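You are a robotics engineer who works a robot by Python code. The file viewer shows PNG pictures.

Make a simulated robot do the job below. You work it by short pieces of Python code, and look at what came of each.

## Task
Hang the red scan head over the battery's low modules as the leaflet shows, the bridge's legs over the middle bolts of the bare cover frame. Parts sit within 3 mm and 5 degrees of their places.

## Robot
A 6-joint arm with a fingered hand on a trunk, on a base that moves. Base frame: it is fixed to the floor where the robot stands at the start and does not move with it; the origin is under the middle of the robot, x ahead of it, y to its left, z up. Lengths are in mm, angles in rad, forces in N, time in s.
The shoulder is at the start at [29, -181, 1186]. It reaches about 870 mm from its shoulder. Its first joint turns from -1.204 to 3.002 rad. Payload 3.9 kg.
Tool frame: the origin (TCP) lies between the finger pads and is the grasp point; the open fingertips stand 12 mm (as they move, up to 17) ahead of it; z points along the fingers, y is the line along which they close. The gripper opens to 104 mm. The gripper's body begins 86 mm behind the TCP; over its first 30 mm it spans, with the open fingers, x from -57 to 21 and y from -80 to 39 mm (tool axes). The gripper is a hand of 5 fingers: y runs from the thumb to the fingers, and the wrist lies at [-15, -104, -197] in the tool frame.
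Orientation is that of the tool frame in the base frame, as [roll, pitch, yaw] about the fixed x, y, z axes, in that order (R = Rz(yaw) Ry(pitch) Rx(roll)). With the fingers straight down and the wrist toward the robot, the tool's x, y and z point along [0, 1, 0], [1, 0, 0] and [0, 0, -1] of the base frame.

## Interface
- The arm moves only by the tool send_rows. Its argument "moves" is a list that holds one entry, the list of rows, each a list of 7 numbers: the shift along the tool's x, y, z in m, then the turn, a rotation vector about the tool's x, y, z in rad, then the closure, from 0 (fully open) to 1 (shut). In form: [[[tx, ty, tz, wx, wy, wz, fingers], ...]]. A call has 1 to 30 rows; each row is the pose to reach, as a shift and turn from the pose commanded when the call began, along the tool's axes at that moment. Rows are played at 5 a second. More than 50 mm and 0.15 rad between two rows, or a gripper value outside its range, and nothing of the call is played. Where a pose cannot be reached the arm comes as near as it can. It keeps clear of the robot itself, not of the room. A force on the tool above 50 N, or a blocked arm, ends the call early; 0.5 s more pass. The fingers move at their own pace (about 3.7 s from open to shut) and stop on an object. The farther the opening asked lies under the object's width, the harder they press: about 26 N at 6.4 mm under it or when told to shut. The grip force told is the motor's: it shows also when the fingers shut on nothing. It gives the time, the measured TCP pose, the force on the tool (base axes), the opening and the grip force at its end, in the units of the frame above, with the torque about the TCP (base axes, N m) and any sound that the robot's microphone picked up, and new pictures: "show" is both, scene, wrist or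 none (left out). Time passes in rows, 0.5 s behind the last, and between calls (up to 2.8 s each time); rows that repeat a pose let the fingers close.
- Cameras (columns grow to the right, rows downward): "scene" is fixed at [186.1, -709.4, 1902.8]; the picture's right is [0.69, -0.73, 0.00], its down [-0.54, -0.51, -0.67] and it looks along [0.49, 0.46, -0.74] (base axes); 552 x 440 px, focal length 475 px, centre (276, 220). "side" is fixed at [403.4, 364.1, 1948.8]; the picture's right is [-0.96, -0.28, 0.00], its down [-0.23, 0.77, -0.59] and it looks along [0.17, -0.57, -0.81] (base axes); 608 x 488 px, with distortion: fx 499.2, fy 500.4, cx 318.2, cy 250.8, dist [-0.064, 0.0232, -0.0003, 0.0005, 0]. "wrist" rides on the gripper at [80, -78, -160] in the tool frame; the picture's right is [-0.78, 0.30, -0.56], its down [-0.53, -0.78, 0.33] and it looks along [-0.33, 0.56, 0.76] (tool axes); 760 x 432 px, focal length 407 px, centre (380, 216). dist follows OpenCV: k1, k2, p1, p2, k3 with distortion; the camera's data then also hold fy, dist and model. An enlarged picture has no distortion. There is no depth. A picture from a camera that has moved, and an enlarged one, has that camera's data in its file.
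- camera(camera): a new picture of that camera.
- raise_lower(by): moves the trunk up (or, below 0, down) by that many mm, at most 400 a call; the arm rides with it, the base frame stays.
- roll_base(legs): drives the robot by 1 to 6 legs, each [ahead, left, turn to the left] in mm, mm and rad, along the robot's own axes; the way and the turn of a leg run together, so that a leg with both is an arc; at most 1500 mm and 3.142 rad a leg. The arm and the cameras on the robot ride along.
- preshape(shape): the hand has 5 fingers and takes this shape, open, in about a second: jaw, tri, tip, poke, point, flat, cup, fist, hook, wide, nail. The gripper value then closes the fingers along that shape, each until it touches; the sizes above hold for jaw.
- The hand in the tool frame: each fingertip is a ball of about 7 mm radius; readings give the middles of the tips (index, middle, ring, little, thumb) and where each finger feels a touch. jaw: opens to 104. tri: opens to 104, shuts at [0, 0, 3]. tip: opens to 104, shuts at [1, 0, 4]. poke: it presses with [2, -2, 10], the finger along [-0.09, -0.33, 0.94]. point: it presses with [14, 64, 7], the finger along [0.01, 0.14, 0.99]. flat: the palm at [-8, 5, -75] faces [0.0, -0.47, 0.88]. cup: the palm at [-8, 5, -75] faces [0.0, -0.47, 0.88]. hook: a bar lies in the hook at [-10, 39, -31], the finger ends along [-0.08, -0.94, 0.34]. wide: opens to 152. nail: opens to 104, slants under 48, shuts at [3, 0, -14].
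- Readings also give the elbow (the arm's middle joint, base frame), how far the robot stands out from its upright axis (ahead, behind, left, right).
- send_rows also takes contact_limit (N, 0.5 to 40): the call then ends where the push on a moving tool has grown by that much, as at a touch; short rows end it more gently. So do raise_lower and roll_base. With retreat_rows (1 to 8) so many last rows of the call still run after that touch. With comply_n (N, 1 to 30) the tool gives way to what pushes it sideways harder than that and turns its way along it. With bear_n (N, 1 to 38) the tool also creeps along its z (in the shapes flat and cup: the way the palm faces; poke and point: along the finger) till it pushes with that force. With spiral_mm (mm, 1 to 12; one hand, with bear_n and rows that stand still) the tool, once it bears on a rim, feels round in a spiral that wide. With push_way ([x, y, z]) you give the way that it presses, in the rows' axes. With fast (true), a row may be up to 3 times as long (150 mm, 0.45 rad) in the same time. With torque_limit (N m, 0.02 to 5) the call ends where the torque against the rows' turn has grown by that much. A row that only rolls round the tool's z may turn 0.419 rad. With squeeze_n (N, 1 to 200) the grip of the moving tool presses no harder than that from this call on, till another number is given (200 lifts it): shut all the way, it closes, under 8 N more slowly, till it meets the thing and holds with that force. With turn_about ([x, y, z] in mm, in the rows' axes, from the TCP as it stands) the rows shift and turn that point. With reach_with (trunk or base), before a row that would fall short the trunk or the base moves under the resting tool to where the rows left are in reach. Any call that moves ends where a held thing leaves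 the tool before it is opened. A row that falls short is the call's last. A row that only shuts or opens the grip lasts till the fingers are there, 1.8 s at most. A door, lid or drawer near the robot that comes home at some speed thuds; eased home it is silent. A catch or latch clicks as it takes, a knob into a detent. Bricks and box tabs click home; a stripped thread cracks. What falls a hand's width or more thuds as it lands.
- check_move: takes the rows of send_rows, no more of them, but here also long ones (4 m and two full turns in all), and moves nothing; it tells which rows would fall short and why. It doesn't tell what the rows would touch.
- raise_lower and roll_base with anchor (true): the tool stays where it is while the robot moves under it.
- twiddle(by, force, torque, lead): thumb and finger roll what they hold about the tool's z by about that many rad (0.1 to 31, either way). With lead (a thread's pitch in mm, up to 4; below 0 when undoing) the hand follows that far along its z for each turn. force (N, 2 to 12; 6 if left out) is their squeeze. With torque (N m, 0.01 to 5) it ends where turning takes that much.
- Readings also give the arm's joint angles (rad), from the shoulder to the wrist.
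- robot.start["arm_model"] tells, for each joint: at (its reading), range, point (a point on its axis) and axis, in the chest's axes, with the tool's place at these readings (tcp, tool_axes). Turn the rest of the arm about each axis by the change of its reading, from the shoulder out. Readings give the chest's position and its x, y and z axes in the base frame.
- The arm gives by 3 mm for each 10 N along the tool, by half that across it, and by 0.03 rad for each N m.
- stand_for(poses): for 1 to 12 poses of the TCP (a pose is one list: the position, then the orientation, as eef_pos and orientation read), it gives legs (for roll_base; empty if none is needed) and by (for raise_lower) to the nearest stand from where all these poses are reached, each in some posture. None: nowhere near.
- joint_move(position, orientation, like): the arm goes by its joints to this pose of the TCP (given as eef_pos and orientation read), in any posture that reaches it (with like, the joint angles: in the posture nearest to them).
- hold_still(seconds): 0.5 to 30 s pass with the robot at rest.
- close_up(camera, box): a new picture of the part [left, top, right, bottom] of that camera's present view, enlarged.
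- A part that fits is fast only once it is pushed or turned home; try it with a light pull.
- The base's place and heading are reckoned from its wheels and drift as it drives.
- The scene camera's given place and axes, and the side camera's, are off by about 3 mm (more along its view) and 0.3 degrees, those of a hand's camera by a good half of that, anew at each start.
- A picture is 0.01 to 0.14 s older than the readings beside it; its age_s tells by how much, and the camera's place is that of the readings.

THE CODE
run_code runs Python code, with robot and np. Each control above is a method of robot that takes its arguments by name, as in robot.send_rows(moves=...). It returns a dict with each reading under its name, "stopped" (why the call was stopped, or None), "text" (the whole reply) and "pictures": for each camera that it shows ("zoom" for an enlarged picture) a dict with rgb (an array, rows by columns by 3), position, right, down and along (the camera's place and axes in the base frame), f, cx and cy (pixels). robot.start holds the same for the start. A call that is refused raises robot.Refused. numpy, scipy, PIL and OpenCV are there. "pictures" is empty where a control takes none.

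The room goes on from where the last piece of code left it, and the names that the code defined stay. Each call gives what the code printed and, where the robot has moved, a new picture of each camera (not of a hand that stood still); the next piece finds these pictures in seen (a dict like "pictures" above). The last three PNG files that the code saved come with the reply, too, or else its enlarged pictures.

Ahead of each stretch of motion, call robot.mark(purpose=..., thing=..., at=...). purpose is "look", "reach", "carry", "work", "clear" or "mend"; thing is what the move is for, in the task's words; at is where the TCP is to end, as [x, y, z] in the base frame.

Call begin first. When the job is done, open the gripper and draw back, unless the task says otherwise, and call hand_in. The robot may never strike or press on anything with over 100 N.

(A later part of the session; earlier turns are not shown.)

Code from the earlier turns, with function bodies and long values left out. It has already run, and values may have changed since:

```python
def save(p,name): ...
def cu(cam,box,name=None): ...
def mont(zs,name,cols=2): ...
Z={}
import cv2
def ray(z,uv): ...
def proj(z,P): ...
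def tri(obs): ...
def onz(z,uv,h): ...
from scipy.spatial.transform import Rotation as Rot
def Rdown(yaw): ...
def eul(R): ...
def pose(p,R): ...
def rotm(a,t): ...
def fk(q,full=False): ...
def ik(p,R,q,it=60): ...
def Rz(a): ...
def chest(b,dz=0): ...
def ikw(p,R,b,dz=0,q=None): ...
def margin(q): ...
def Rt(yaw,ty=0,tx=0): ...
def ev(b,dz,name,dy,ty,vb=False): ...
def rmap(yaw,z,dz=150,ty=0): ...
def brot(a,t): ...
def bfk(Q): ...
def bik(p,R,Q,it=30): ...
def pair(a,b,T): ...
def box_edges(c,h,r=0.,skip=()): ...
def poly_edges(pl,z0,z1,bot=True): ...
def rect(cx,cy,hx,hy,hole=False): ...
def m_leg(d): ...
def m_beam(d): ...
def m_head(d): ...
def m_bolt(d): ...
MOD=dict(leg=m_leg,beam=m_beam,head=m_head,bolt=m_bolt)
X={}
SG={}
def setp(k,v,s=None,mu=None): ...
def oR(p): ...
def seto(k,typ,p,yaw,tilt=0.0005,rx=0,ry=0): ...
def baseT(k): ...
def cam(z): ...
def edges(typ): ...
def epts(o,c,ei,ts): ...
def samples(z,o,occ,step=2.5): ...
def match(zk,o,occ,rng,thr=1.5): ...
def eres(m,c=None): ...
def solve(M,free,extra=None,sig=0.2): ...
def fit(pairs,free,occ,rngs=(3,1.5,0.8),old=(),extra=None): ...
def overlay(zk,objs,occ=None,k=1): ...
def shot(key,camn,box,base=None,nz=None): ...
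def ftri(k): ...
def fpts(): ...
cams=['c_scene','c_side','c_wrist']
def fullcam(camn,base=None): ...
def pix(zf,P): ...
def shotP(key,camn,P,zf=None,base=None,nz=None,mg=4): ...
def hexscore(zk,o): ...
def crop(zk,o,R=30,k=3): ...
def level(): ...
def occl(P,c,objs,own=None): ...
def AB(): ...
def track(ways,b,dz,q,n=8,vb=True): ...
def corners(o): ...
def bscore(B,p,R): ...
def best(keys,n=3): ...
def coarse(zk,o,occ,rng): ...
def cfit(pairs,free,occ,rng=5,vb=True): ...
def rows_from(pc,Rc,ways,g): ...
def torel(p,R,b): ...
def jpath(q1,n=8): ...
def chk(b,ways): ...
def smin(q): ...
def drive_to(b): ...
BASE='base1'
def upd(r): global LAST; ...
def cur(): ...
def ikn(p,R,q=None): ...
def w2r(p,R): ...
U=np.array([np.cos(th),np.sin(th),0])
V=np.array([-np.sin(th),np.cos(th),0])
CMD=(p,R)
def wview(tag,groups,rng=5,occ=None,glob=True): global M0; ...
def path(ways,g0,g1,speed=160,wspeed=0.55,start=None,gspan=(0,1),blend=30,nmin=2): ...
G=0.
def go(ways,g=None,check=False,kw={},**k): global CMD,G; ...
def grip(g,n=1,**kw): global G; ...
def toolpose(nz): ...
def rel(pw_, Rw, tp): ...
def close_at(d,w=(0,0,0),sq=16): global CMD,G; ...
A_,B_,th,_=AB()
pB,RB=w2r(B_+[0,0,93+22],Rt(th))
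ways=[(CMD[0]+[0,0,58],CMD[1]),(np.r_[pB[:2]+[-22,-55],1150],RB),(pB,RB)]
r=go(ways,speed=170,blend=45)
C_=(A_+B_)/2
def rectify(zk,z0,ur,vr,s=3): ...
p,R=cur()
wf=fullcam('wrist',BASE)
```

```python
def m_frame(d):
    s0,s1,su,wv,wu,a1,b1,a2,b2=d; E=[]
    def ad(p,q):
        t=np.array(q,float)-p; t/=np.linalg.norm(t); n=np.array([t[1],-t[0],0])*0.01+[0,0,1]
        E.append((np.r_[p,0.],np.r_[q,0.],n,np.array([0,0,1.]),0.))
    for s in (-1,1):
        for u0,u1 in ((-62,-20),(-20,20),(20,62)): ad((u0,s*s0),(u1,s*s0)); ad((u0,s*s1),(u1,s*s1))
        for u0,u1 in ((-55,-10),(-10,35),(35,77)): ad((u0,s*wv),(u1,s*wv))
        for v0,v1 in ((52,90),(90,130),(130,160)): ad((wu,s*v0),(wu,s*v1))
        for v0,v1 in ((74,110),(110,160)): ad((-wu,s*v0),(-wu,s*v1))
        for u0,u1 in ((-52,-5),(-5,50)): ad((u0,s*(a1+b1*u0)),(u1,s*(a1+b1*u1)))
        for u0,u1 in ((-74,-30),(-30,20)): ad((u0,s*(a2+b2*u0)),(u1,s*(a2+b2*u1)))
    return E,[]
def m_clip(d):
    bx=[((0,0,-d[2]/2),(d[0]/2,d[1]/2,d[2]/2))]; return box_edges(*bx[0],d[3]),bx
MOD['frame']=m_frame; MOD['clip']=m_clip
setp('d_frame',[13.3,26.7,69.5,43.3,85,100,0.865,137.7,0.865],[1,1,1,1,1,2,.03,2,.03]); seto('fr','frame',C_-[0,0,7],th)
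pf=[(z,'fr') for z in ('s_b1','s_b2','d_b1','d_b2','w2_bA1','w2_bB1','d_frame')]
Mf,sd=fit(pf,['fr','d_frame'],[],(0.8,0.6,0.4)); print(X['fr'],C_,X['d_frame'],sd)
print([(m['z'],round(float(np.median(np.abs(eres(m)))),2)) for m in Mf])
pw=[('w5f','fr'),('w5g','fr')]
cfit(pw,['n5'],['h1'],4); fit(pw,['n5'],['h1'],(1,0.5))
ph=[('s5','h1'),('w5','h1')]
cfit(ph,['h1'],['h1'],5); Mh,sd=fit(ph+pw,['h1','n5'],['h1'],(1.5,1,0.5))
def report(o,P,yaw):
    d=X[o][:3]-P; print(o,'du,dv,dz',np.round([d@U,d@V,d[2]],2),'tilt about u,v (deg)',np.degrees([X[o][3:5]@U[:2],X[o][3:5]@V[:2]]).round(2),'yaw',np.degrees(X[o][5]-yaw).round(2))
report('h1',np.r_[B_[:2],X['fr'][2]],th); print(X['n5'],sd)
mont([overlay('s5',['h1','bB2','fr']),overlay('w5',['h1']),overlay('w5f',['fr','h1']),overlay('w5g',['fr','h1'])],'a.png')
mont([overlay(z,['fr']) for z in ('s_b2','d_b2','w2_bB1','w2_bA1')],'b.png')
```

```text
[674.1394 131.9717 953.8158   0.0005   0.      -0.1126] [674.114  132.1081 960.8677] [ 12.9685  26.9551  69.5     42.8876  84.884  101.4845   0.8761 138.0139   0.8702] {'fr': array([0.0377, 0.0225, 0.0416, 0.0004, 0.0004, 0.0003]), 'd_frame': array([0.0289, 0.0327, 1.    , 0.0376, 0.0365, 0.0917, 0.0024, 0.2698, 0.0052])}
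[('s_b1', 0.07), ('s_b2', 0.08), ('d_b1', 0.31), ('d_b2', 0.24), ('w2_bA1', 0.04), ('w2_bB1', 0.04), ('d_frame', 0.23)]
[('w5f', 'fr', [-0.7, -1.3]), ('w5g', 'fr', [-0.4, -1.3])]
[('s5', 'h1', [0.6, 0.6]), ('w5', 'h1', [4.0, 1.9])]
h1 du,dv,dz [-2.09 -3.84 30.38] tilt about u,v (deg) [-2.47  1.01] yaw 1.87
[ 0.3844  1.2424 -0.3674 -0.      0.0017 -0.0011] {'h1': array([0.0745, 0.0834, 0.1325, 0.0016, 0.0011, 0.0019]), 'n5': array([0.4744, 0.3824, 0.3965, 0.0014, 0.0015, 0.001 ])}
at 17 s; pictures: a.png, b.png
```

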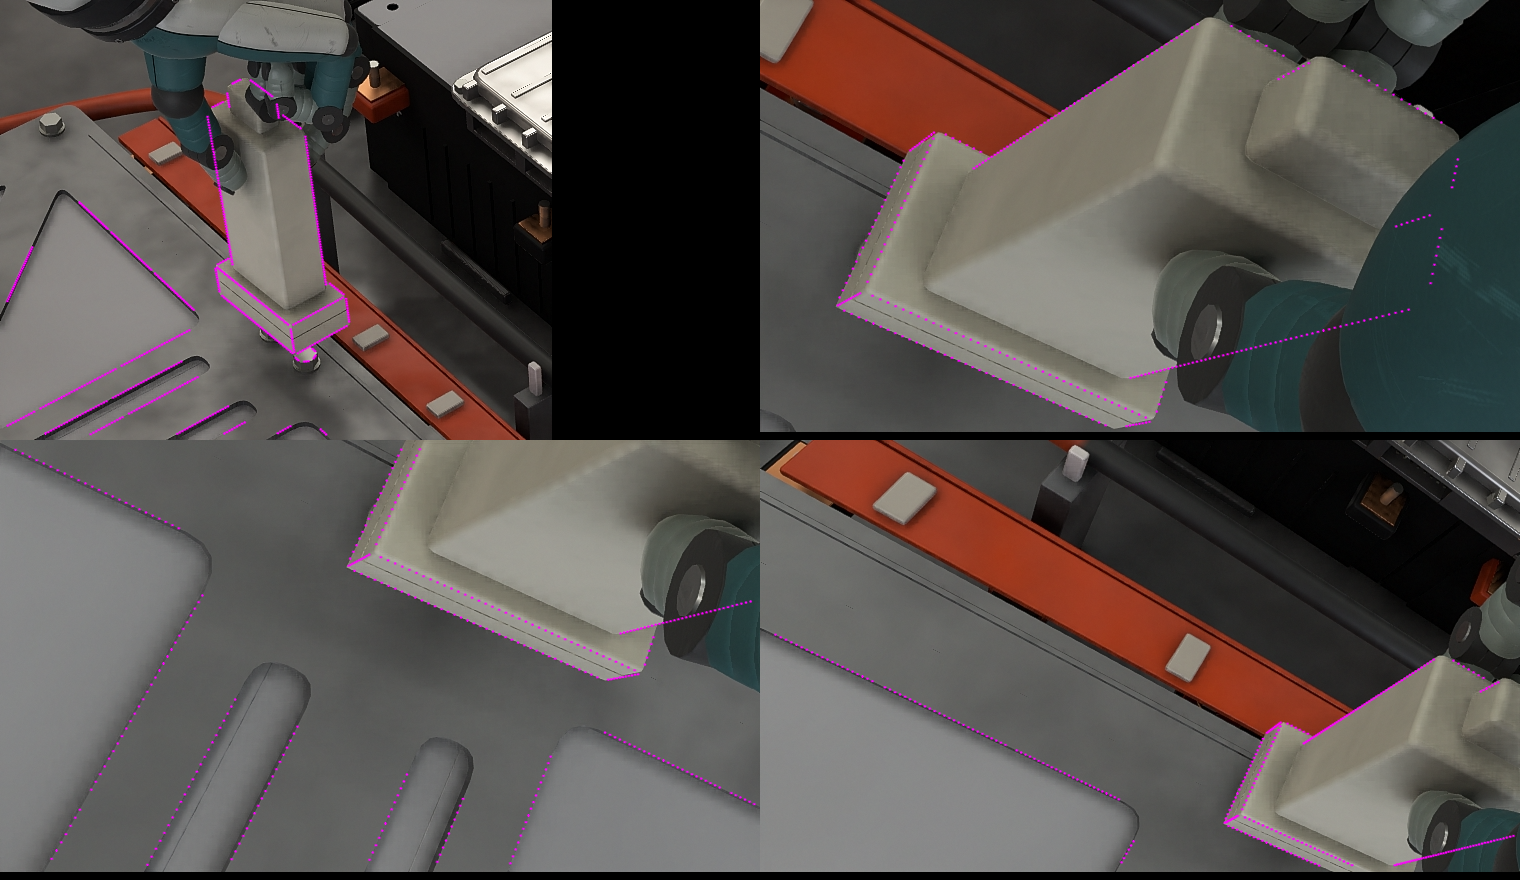

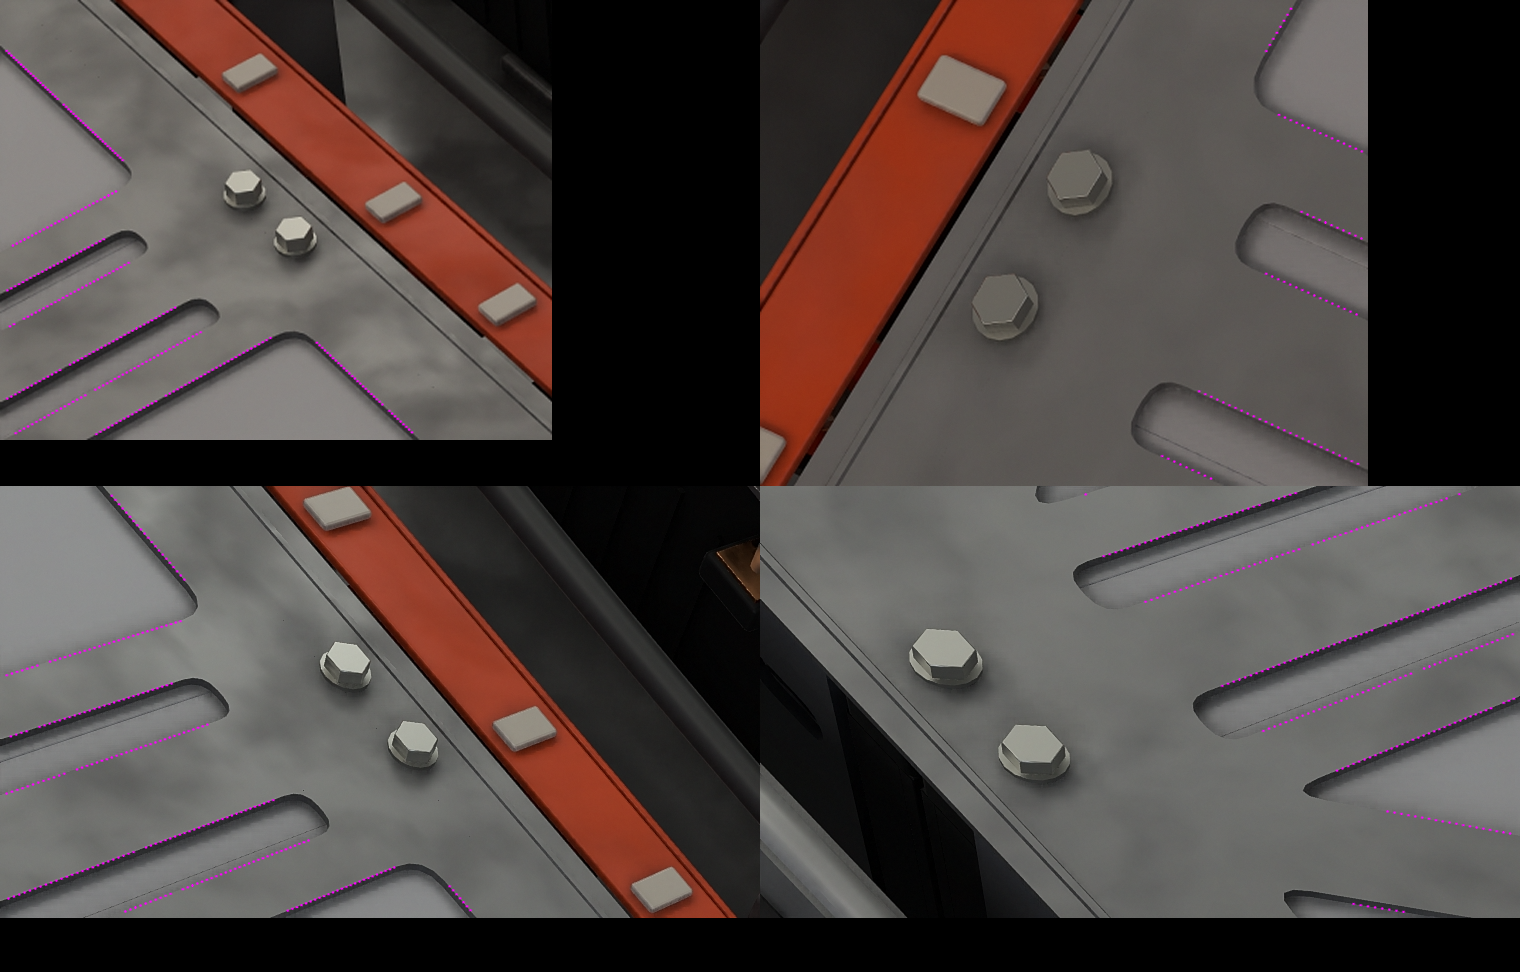

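```python
def servo(o,P,yaw):
    Rb,tb=baseT(BASE); Dw=Rz(yaw)@oR(X[o]).T
    pw_=Rb@cur()[0]+tb; dp=Dw@(pw_-X[o][:3])+np.array(P,float)-pw_
    return CMD[0]+Rb.T@dp,Rb.T@Dw@Rb@CMD[1]
PB=np.r_[B_[:2],X['fr'][2]]; PA=np.r_[A_[:2],X['fr'][2]]
t1=servo('h1',PB+[0,0,11.5],th)
r=go([t1],speed=35); print(r['text'])
def look_leg(tag,o,P,guess,side=False,boxes=([130,290,380,432],[0,130,400,357]),rng=3,marks=()):
    seto(o,'leg',guess,th,0.05); nz='n'+tag; setp(nz,np.zeros(6),[1.2]*3+[.003]*3)
    shotP('s'+tag,'scene',corners(o)); wf=fullcam('wrist',BASE)
    shotP('w'+tag,'wrist',corners(o),wf,BASE,nz); shot('w%sf'%tag,'wrist',boxes[0],BASE,nz); shot('w%sg'%tag,'wrist',boxes[1],BASE,nz)
    pw=[('w%sf'%tag,'fr'),('w%sg'%tag,'fr')]; ph=[('s'+tag,o),('w'+tag,o)]
    for m in marks: shotP('w'+tag+m,'wrist',corners(m),wf,BASE,nz); pw.append(('w'+tag+m,m))
    if side: shotP('d'+tag,'side',corners(o)); ph.append(('d'+tag,o))
    cfit(pw,[nz],[o],4); fit(pw,[nz],[o],(1,0.5))
    cfit(ph,[o],[o],rng); Mh,sd=fit(ph+pw,[o,nz],[o],(1.5,1,0.5))
    report(o,P,th); print(X[nz],[(m['z'],round(float(np.median(np.abs(eres(m)))),2)) for m in Mh])
    mont([overlay(z,[o,'fr']+list(marks)) for z,_ in (ph+pw)[:6]],'a.png')
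look_leg('6','h1',PB,PB+[0,0,11.5])
```

```text
time_s: 18.3
eef_pos: [779.9, 121.5, 1057.0]
orientation: [3.124, -0.039, 1.429]
force: [-0.4, -0.1, -1.8]
moment: [0.04, 0.01, -0.02]
grip_width: 17.3
finger_force: 15.9
shape: tri
fingertips: [[7.8, 15.8, 5.2], [-8.7, 17.0, 3.9], [-25.0, -5.3, -65.5], [-37.3, -6.1, -71.4], [0.7, -17.4, 3.4]]
touch: [[8.1, 12.0, 4.2], [-8.6, 12.0, 4.0], -, -, [-0.4, -11.7, 3.7]]
joint angles: [1.045, 0.077, 0.0, 0.768, -0.133, -1.171, 0.337]
elbow: [361.3, 124.8, 1200.3]
joints allow a turn about the tool's z of: [0.524, -0.698]
trunk travel left (down, up): [-442.0, 15.0]
robot x, y, heading: [11.7, 257.4, 0.226]
stands out: [768.0, 305.0, 284.0, 375.0]
chest position: [-13.2, 250.9, 1337.9]
chest axes: [[0.9751, 0.2216, -0.0034], [-0.2216, 0.9751, 0.0024], [0.0038, -0.0016, 1.0]]
[('w6f', 'fr', [-1.0, -0.7]), ('w6g', 'fr', [-3.1, -1.6])]
[('s6', 'h1', [0.3, 1.7]), ('w6', 'h1', [0.9, 1.5])]
h1 du,dv,dz [-1.06 -1.93 10.82] tilt about u,v (deg) [-0.62  0.19] yaw 0.31
[ 0.6321  0.8327 -0.3812 -0.0004  0.0027  0.0015] [('s6', 0.13), ('w6', 0.04), ('w6f', 0.03), ('w6g', 0.01)]
at 18 s; pictures: scene, wrist, side, a.png
```

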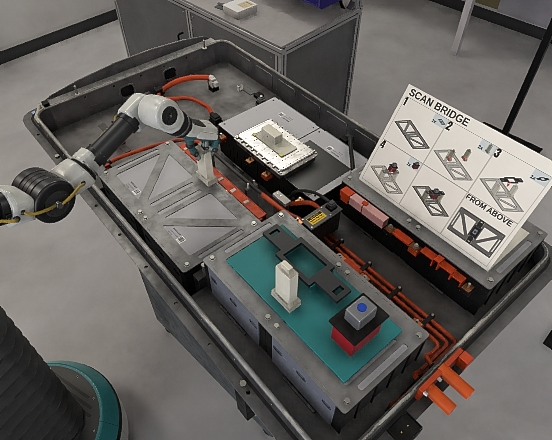

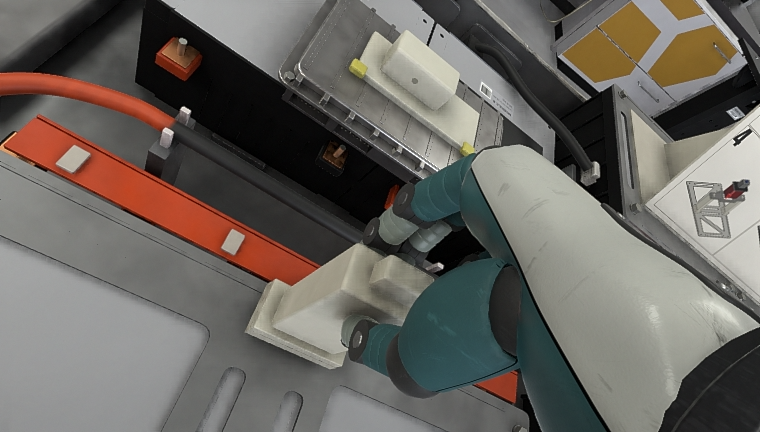

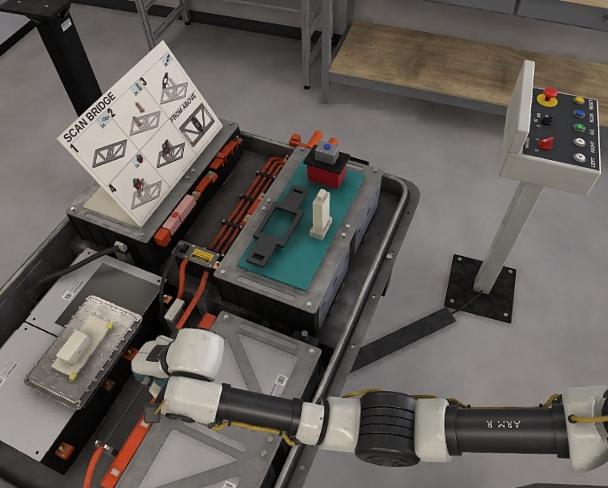

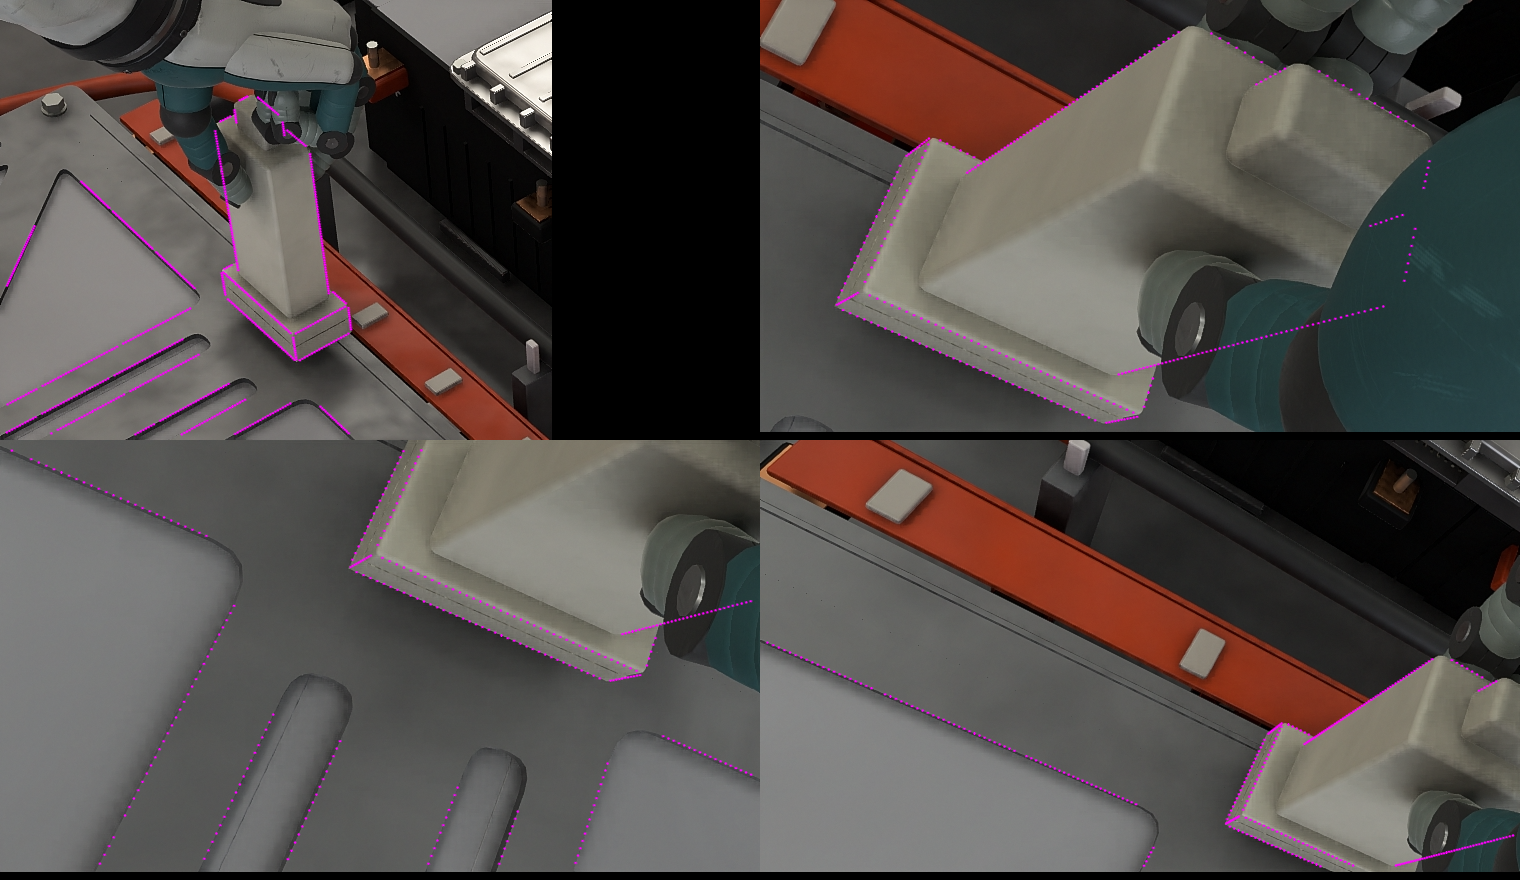

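```python
def steps(ts,**kw):
    global CMD
    r=upd(robot.send_rows(moves=[rows_from(CMD[0],CMD[1],ts,G)],**kw)); CMD=ts[-1] if not r['stopped'] else cur(); return r
r=steps([servo('h1',PB+[0,0,h],th) for h in (9.5,8,6,4)],contact_limit=4); print(r['text'])
look_leg('7','h1',PB,PB+[0,0,4])
```

```text
time_s: 19.6
eef_pos: [779.5, 122.4, 1049.7]
orientation: [3.119, -0.056, 1.418]
force: [0.5, 0.1, -1.8]
moment: [-0.05, 0.01, 0.01]
grip_width: 17.3
finger_force: 16.1
shape: tri
fingertips: [[7.8, 15.8, 5.2], [-8.7, 17.0, 3.9], [-25.0, -5.3, -65.5], [-37.3, -6.1, -71.4], [0.7, -17.4, 3.4]]
touch: [[8.2, 12.5, 4.7], [-8.3, 12.0, 4.7], -, -, [0.2, -11.8, 3.7]]
joint angles: [1.031, 0.077, 0.0, 0.77, -0.129, -1.15, 0.354]
elbow: [361.0, 127.4, 1195.0]
joints allow a turn about the tool's z of: [0.524, -0.698]
trunk travel left (down, up): [-442.0, 15.0]
robot x, y, heading: [11.7, 257.4, 0.226]
stands out: [768.0, 305.0, 284.0, 375.0]
chest position: [-13.2, 251.0, 1337.9]
chest axes: [[0.9751, 0.2216, -0.0034], [-0.2216, 0.9751, 0.0024], [0.0038, -0.0016, 1.0]]
[('w7f', 'fr', [-0.7, 0.8]), ('w7g', 'fr', [-0.1, -0.1])]
[('s7', 'h1', [-0.6, -0.1]), ('w7', 'h1', [-0.6, -0.3])]
h1 du,dv,dz [-0.    1.1   3.92] tilt about u,v (deg) [ 0.35 -0.3 ] yaw -0.3
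[ 0.2261  0.1313 -0.6003  0.0014  0.0007 -0.0008] [('s7', 0.11), ('w7', 0.04), ('w7f', 0.03), ('w7g', 0.01)]
at 20 s; pictures: scene, wrist, side, a.png
```

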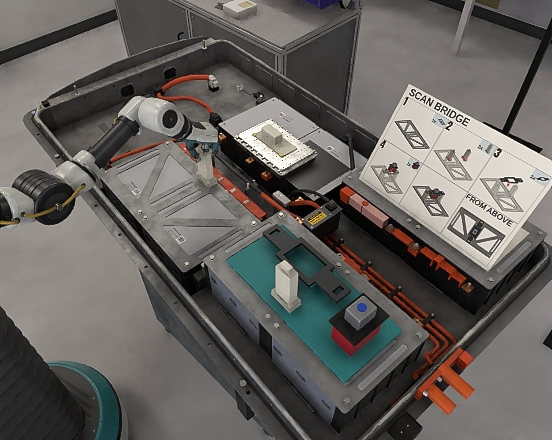

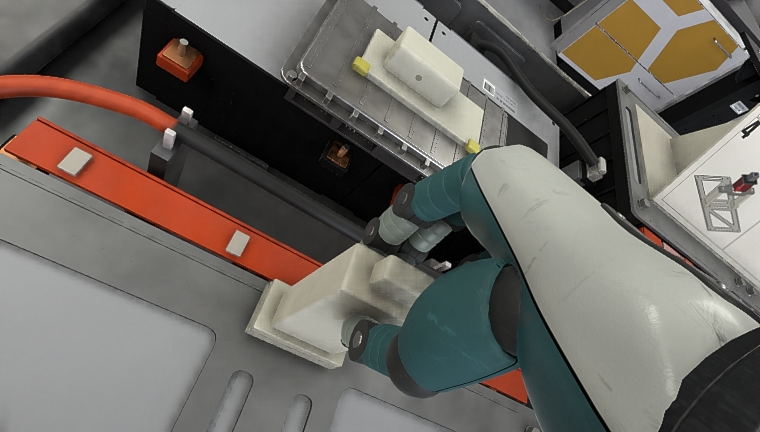

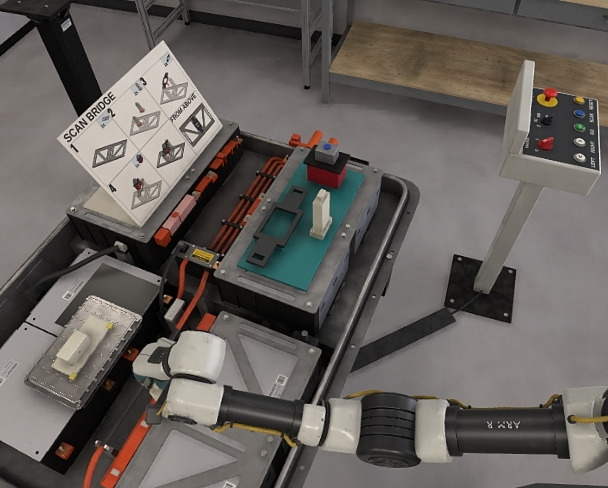

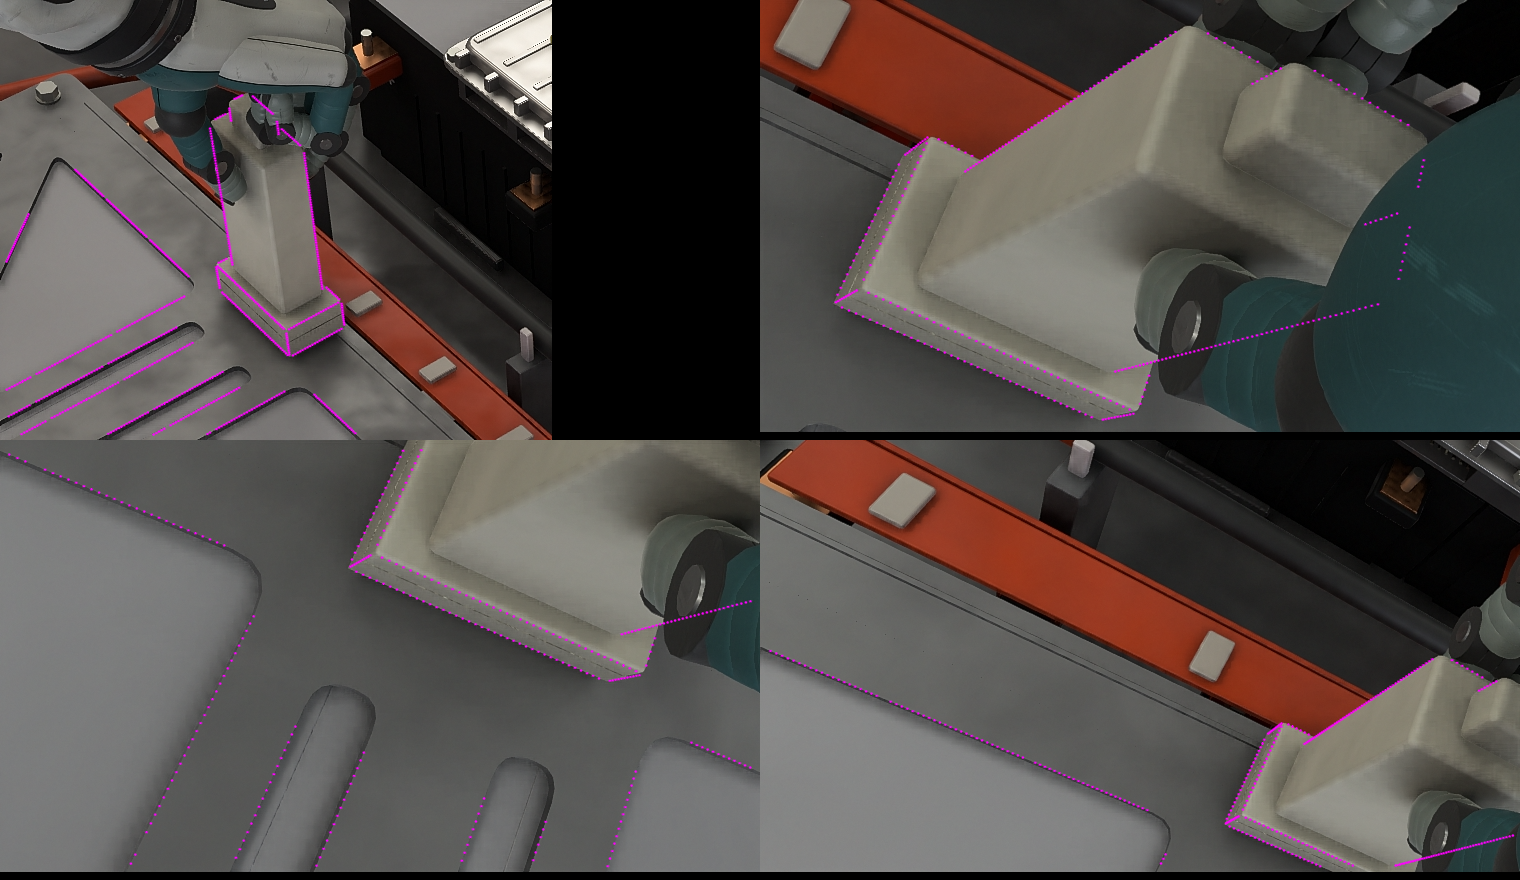

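```python
def servo(o,P,yaw,gain=1.):
    Rb,tb=baseT(BASE); Dw=Rot.from_rotvec(gain*Rot.from_matrix(Rz(yaw)@oR(X[o]).T).as_rotvec()).as_matrix()
    P=np.array(P,float); P[:2]=X[o][:2]+gain*(P[:2]-X[o][:2])
    pw_=Rb@cur()[0]+tb; dp=Dw@(pw_-X[o][:3])+P-pw_
    return CMD[0]+Rb.T@dp,Rb.T@Dw@Rb@CMD[1]
r=steps([servo('h1',PB+[0,0,h],th,0.65) for h in (2.6,1.2,-0.2,-1.2)],contact_limit=6); print(r['text'])
look_leg('8','h1',PB,PB+[0,0,0])
```

```text
time_s: 20.6
eef_pos: [780.7, 121.1, 1045.9]
orientation: [3.126, -0.05, 1.417]
force: [-0.4, 0.7, 0.1]
moment: [-0.02, -0.03, 0.0]
grip_width: 17.3
finger_force: 15.7
shape: tri
fingertips: [[7.8, 15.8, 5.2], [-8.7, 17.0, 3.9], [-25.0, -5.3, -65.5], [-37.3, -6.1, -71.4], [0.7, -17.4, 3.4]]
touch: [[7.8, 11.8, 5.4], [-9.3, 11.7, 3.8], -, -, [0.0, -13.0, 2.6]]
joint angles: [1.042, 0.077, 0.0, 0.738, -0.134, -1.136, 0.354]
elbow: [360.4, 128.0, 1199.7]
joints allow a turn about the tool's z of: [0.524, -0.698]
trunk travel left (down, up): [-442.0, 15.0]
robot x, y, heading: [11.7, 257.4, 0.226]
stands out: [769.0, 305.0, 284.0, 375.0]
chest position: [-13.2, 251.0, 1337.9]
chest axes: [[0.9751, 0.2216, -0.0033], [-0.2216, 0.9751, 0.0024], [0.0038, -0.0016, 1.0]]
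[('w8f', 'fr', [-1.9, -0.1]), ('w8g', 'fr', [-1.9, -0.1])]
[('s8', 'h1', [-0.2, -0.2]), ('w8', 'h1', [-0.0, -0.6])]
h1 du,dv,dz [ 0.35  0.27 -0.07] tilt about u,v (deg) [-0.05  0.11] yaw -0.26
[ 1.7529 -0.2293 -0.4254 -0.0003  0.0015 -0.0009] [('s8', 0.1), ('w8', 0.05), ('w8f', 0.04), ('w8g', 0.01)]
at 21 s; pictures: scene, wrist, side, a.png
```

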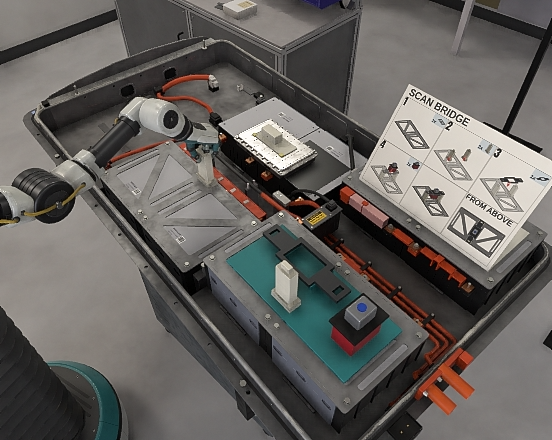

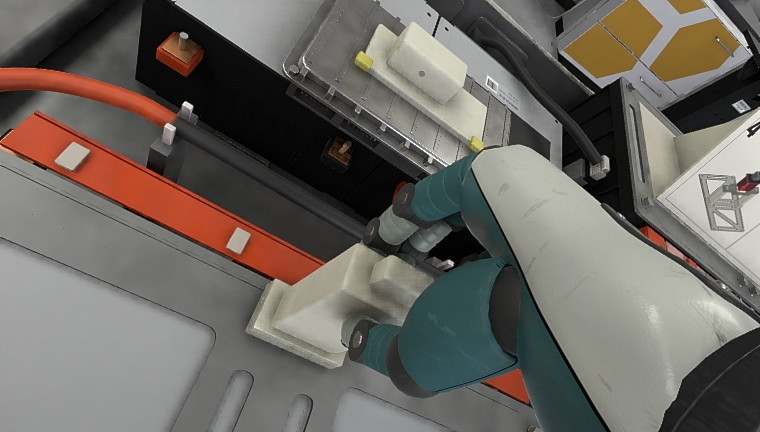

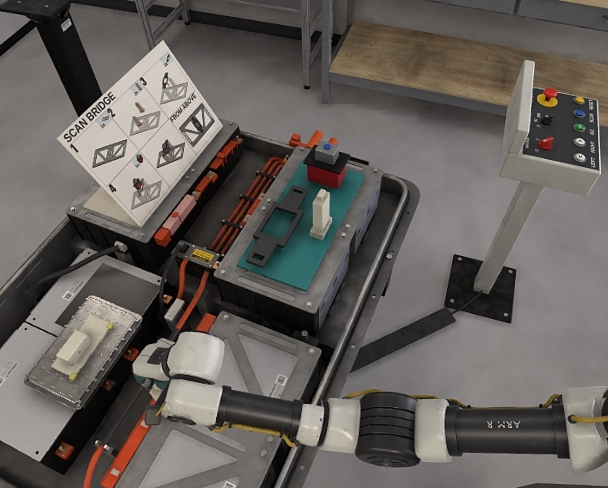

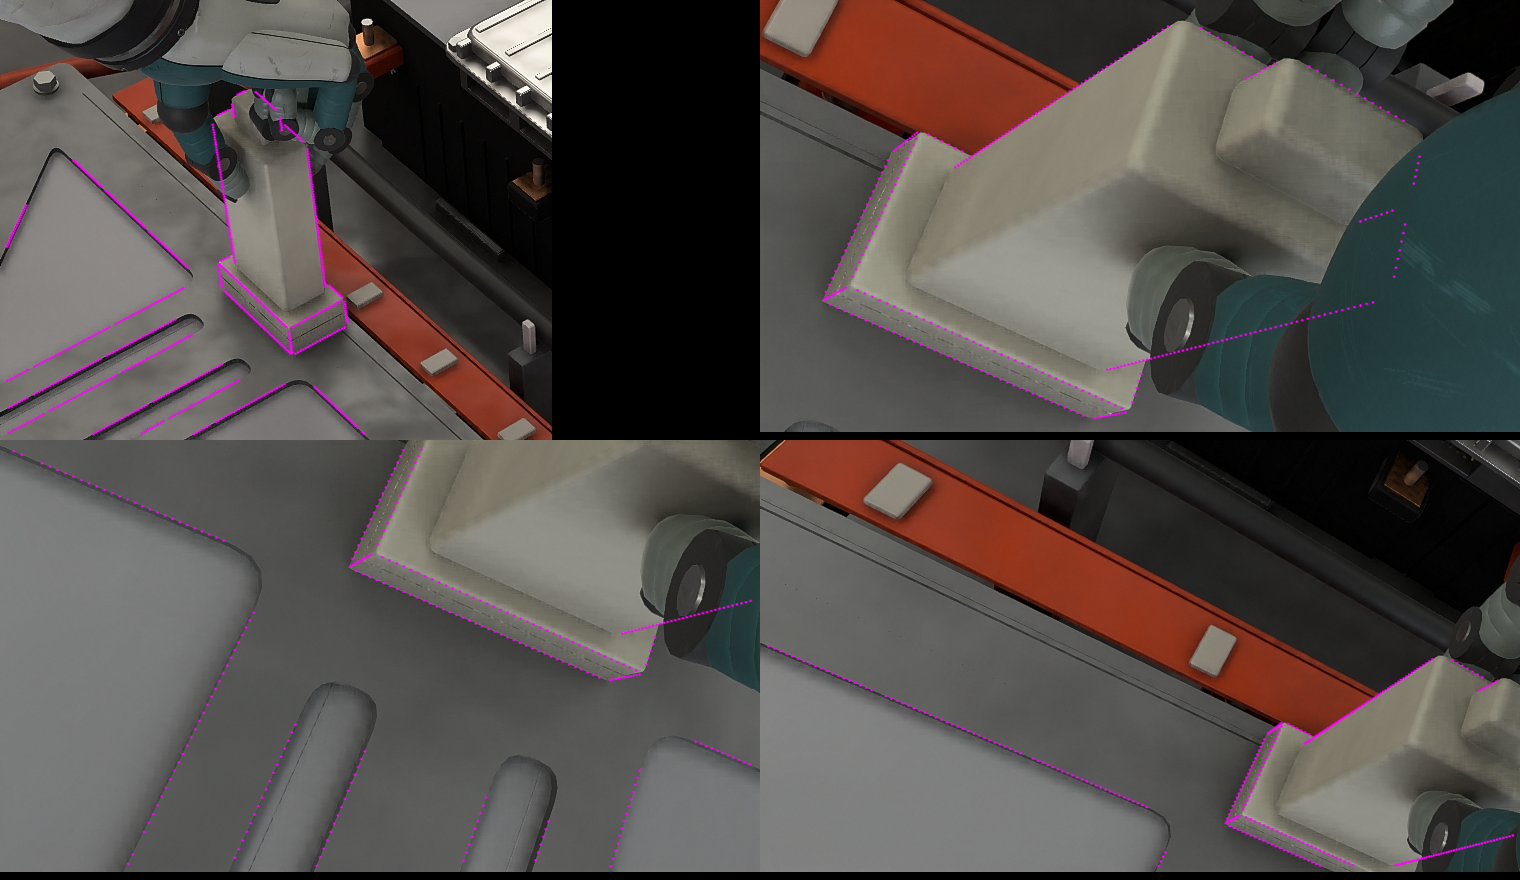

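```python
robot.mark(purpose='clear',thing="bridge's first leg",at=[780,121,1130])
r=grip(0.52); print(r['grip_width'],r['fingertips'],r.get('touch'))
p2,R2=w2r(X['l2'][:3]+[0,0,150],Rt(th))
if r['grip_width']>40:
    robot.mark(purpose='reach',thing="bridge's second leg",at=[float(round(v)) for v in p2-[0,0,57]])
    r=go([(CMD[0]+[0,0,105],CMD[1]),(p2+[12,35,30],R2),(p2,R2)],speed=170,blend=40); print(r and r['text'])
```

```text
50.0 [[8.8, 32.6, 3.8], [-9.6, 32.6, 3.8], [-25.2, -6.9, -57.1], [-36.1, -7.2, -63.3], [-0.6, -32.9, 3.3]] None
time_s: 27.5
eef_pos: [604.5, -345.7, 1178.0]
orientation: [-3.141, 0.0, 1.457]
force: [0.5, -0.6, 0.0]
moment: [0.02, -0.01, 0.01]
grip_width: 50.0
finger_force: 0.1
shape: tri
fingertips: [[8.8, 32.6, 3.8], [-9.6, 32.6, 3.8], [-24.5, -7.4, -56.2], [-37.0, -8.1, -62.2], [-0.6, -32.9, 3.3]]
joint angles: [0.874, 1.082, 0.0, 0.99, 0.846, -1.435, -0.22]
elbow: [262.4, -168.8, 1262.5]
joints allow a turn about the tool's z of: [1.571, -0.175]
trunk travel left (down, up): [-442.0, 15.0]
robot x, y, heading: [11.7, 257.4, 0.226]
stands out: [506.0, 306.0, 284.0, 789.0]
chest position: [-14.6, 246.4, 1338.5]
chest axes: [[0.9751, 0.2216, -0.0016], [-0.2216, 0.9751, 0.0048], [0.0027, -0.0043, 1.0]]
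at 27 s; pictures: scene, wrist, side
```

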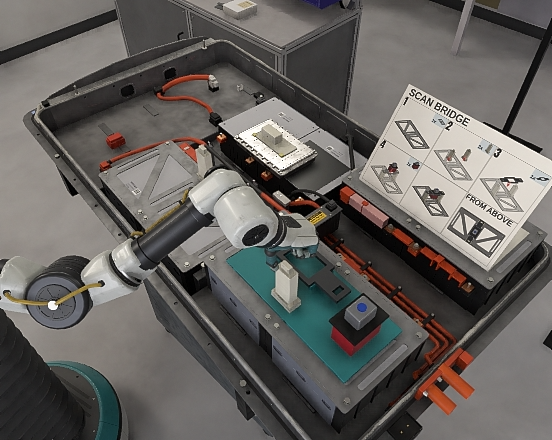

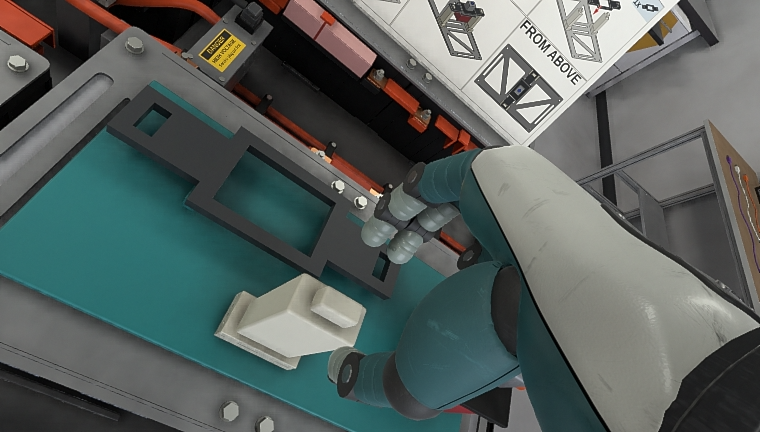

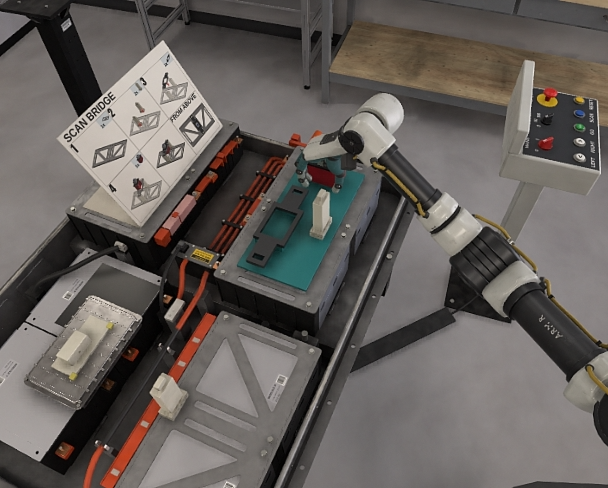

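```python
seto('h1','leg',PB,th,0.02); shotP('d9','side',corners('h1')); shotP('s9','scene',corners('h1')); SG['h1'][2]=0.1
cfit([('d9','h1')],['h1'],['h1'],3); fit([('d9','h1'),('s9','h1')],['h1'],['h1'],(1,0.6,0.5)); report('h1',PB,th)
parts=['l2','bm','hd']
pw,wf,sd=wview('9',[['l2'],['bm'],['k1'],['k4'],['u1']])
tp=toolpose('n9'); print('leg in tool',tp[1].T@(X['l2'][:3]-tp[0]),Rot.from_matrix(tp[1].T@Rt(X['l2'][5])).as_rotvec())
for k in cams+['n3','n4','n9','base1']: print(k,X[k])
print(AB(),B_)
mont([overlay('d9',['h1']),overlay('s9',['h1']),overlay('w9_l2',['l2'])],'a.png')
```

```text
[('d9', 'h1', [-0.6, 0.1])]
h1 du,dv,dz [ 0.4   0.36 -0.08] tilt about u,v (deg) [-0.03  0.01] yaw -0.32
[('w9_l2', 'l2', [-0.5, 1.6]), ('w9_bm', 'bm', [-0.4, 1.7]), ('w9_k1', 'k1', [0.1, 1.6]), ('w9_k4', 'k4', [-0.2, 1.6]), ('w9_u1', 'u1', [-0.5, 1.6])]
[('l2', 0.06), ('bm', 0.03), ('k1', 0.07), ('k4', 0.01), ('u1', 0.03)]
leg in tool [  0.6114  -1.7189 151.8951] [-0.     -0.0002  0.0019]
c_scene [ 1.3594 -0.1208  1.2037 -0.0079  0.0015  0.0008]
c_side [ 1.1914 -2.5996 -2.0153 -0.0032 -0.0023 -0.0035]
c_wrist [-1.187  -1.0094  0.3322 -0.0021  0.0027 -0.0011]
n3 [ 0.0517  0.9513 -0.3657 -0.0015 -0.0014 -0.0002]
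n4 [ 0.0712 -0.3262  0.4728  0.0007  0.0007  0.0014]
n9 [ 0.4157 -0.8481 -0.1355  0.0005 -0.0004 -0.0004]
base1 [ 0.75   -1.1405  0.723  -0.0001 -0.0005  0.0022]
(array([570.2966, 144.1156, 960.8506]), array([778.6598, 120.3259, 960.8464]), np.float64(-0.11368219399102883), np.float64(209.71691387950634)) [778.2926 120.2758 960.8664]
at 27 s; pictures: a.png
```

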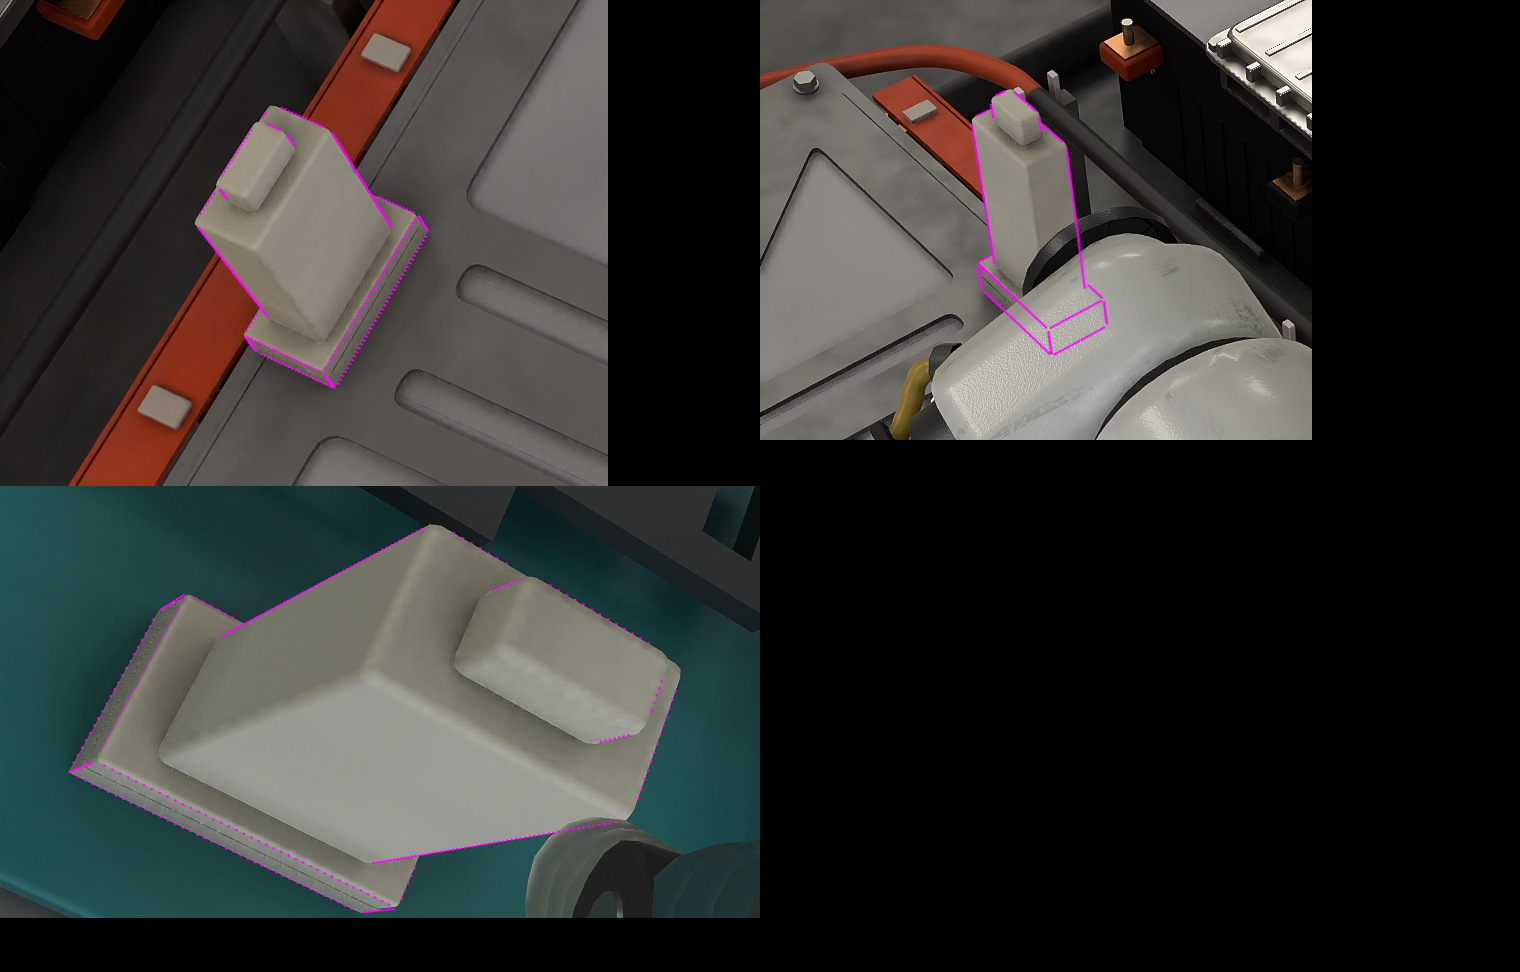

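```python
A_,B_,th,_=AB(); U=np.array([np.cos(th),np.sin(th),0]); V=np.array([-np.sin(th),np.cos(th),0]); C_=(A_+B_)/2
solve(Mf,['fr','d_frame']); PB=np.r_[B_[:2],X['fr'][2]]; PA=np.r_[A_[:2],X['fr'][2]]
fit([('d9','h1'),('s9','h1')],['h1'],['h1'],(1,0.6,0.5)); report('h1',PB,th)
tgt=rel(X['l2'][:3]+[0,0,93]+0.2*V,Rt(X['l2'][5]),tp)
r=go([tgt],g=0.6,speed=75); print(r['text'])
pw,wf,sd=wview('10',[['l2'],['bm'],['k4'],['u1']],glob=False)
tp=toolpose('n10'); dl=tp[1].T@(X['l2'][:3]+[0,0,89]-tp[0]); print('leg in tool',dl,Rot.from_matrix(tp[1].T@Rt(X['l2'][5])).as_rotvec())
```

```text
h1 du,dv,dz [ 0.4   0.35 -0.09] tilt about u,v (deg) [-0.03  0.01] yaw -0.32
time_s: 29.2
eef_pos: [603.5, -343.9, 1117.7]
orientation: [-3.141, 0.0, 1.457]
force: [0.5, 0.0, 0.1]
moment: [-0.02, 0.0, 0.02]
grip_width: 41.0
finger_force: 0.0
shape: tri
fingertips: [[8.5, 27.8, 3.9], [-8.7, 27.8, 2.4], [-24.5, -7.4, -56.2], [-35.9, -7.8, -62.1], [-0.4, -26.6, 2.9]]
joint angles: [0.637, 1.119, 0.0, 1.047, 0.976, -1.276, -0.161]
elbow: [235.6, -179.0, 1241.2]
joints allow a turn about the tool's z of: [1.571, -0.349]
trunk travel left (down, up): [-442.0, 15.0]
robot x, y, heading: [11.7, 257.4, 0.226]
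stands out: [502.0, 306.0, 284.0, 786.0]
chest position: [-14.8, 246.4, 1338.5]
chest axes: [[0.9751, 0.2216, -0.0015], [-0.2216, 0.9751, 0.0047], [0.0025, -0.0043, 1.0]]
[('w10_l2', 'l2', [-0.2, -0.2]), ('w10_bm', 'bm', [0.1, -0.3]), ('w10_u1', 'u1', [0.1, -0.2])]
[('l2', 0.05), ('bm', 0.02), ('u1', 0.04)]
leg in tool [-0.5837  0.4967  1.639 ] [0.0015 0.0011 0.001 ]
at 29 s; pictures: scene, wrist, side, 270_zoom.png, 271_zoom.png, 272_zoom.png
```

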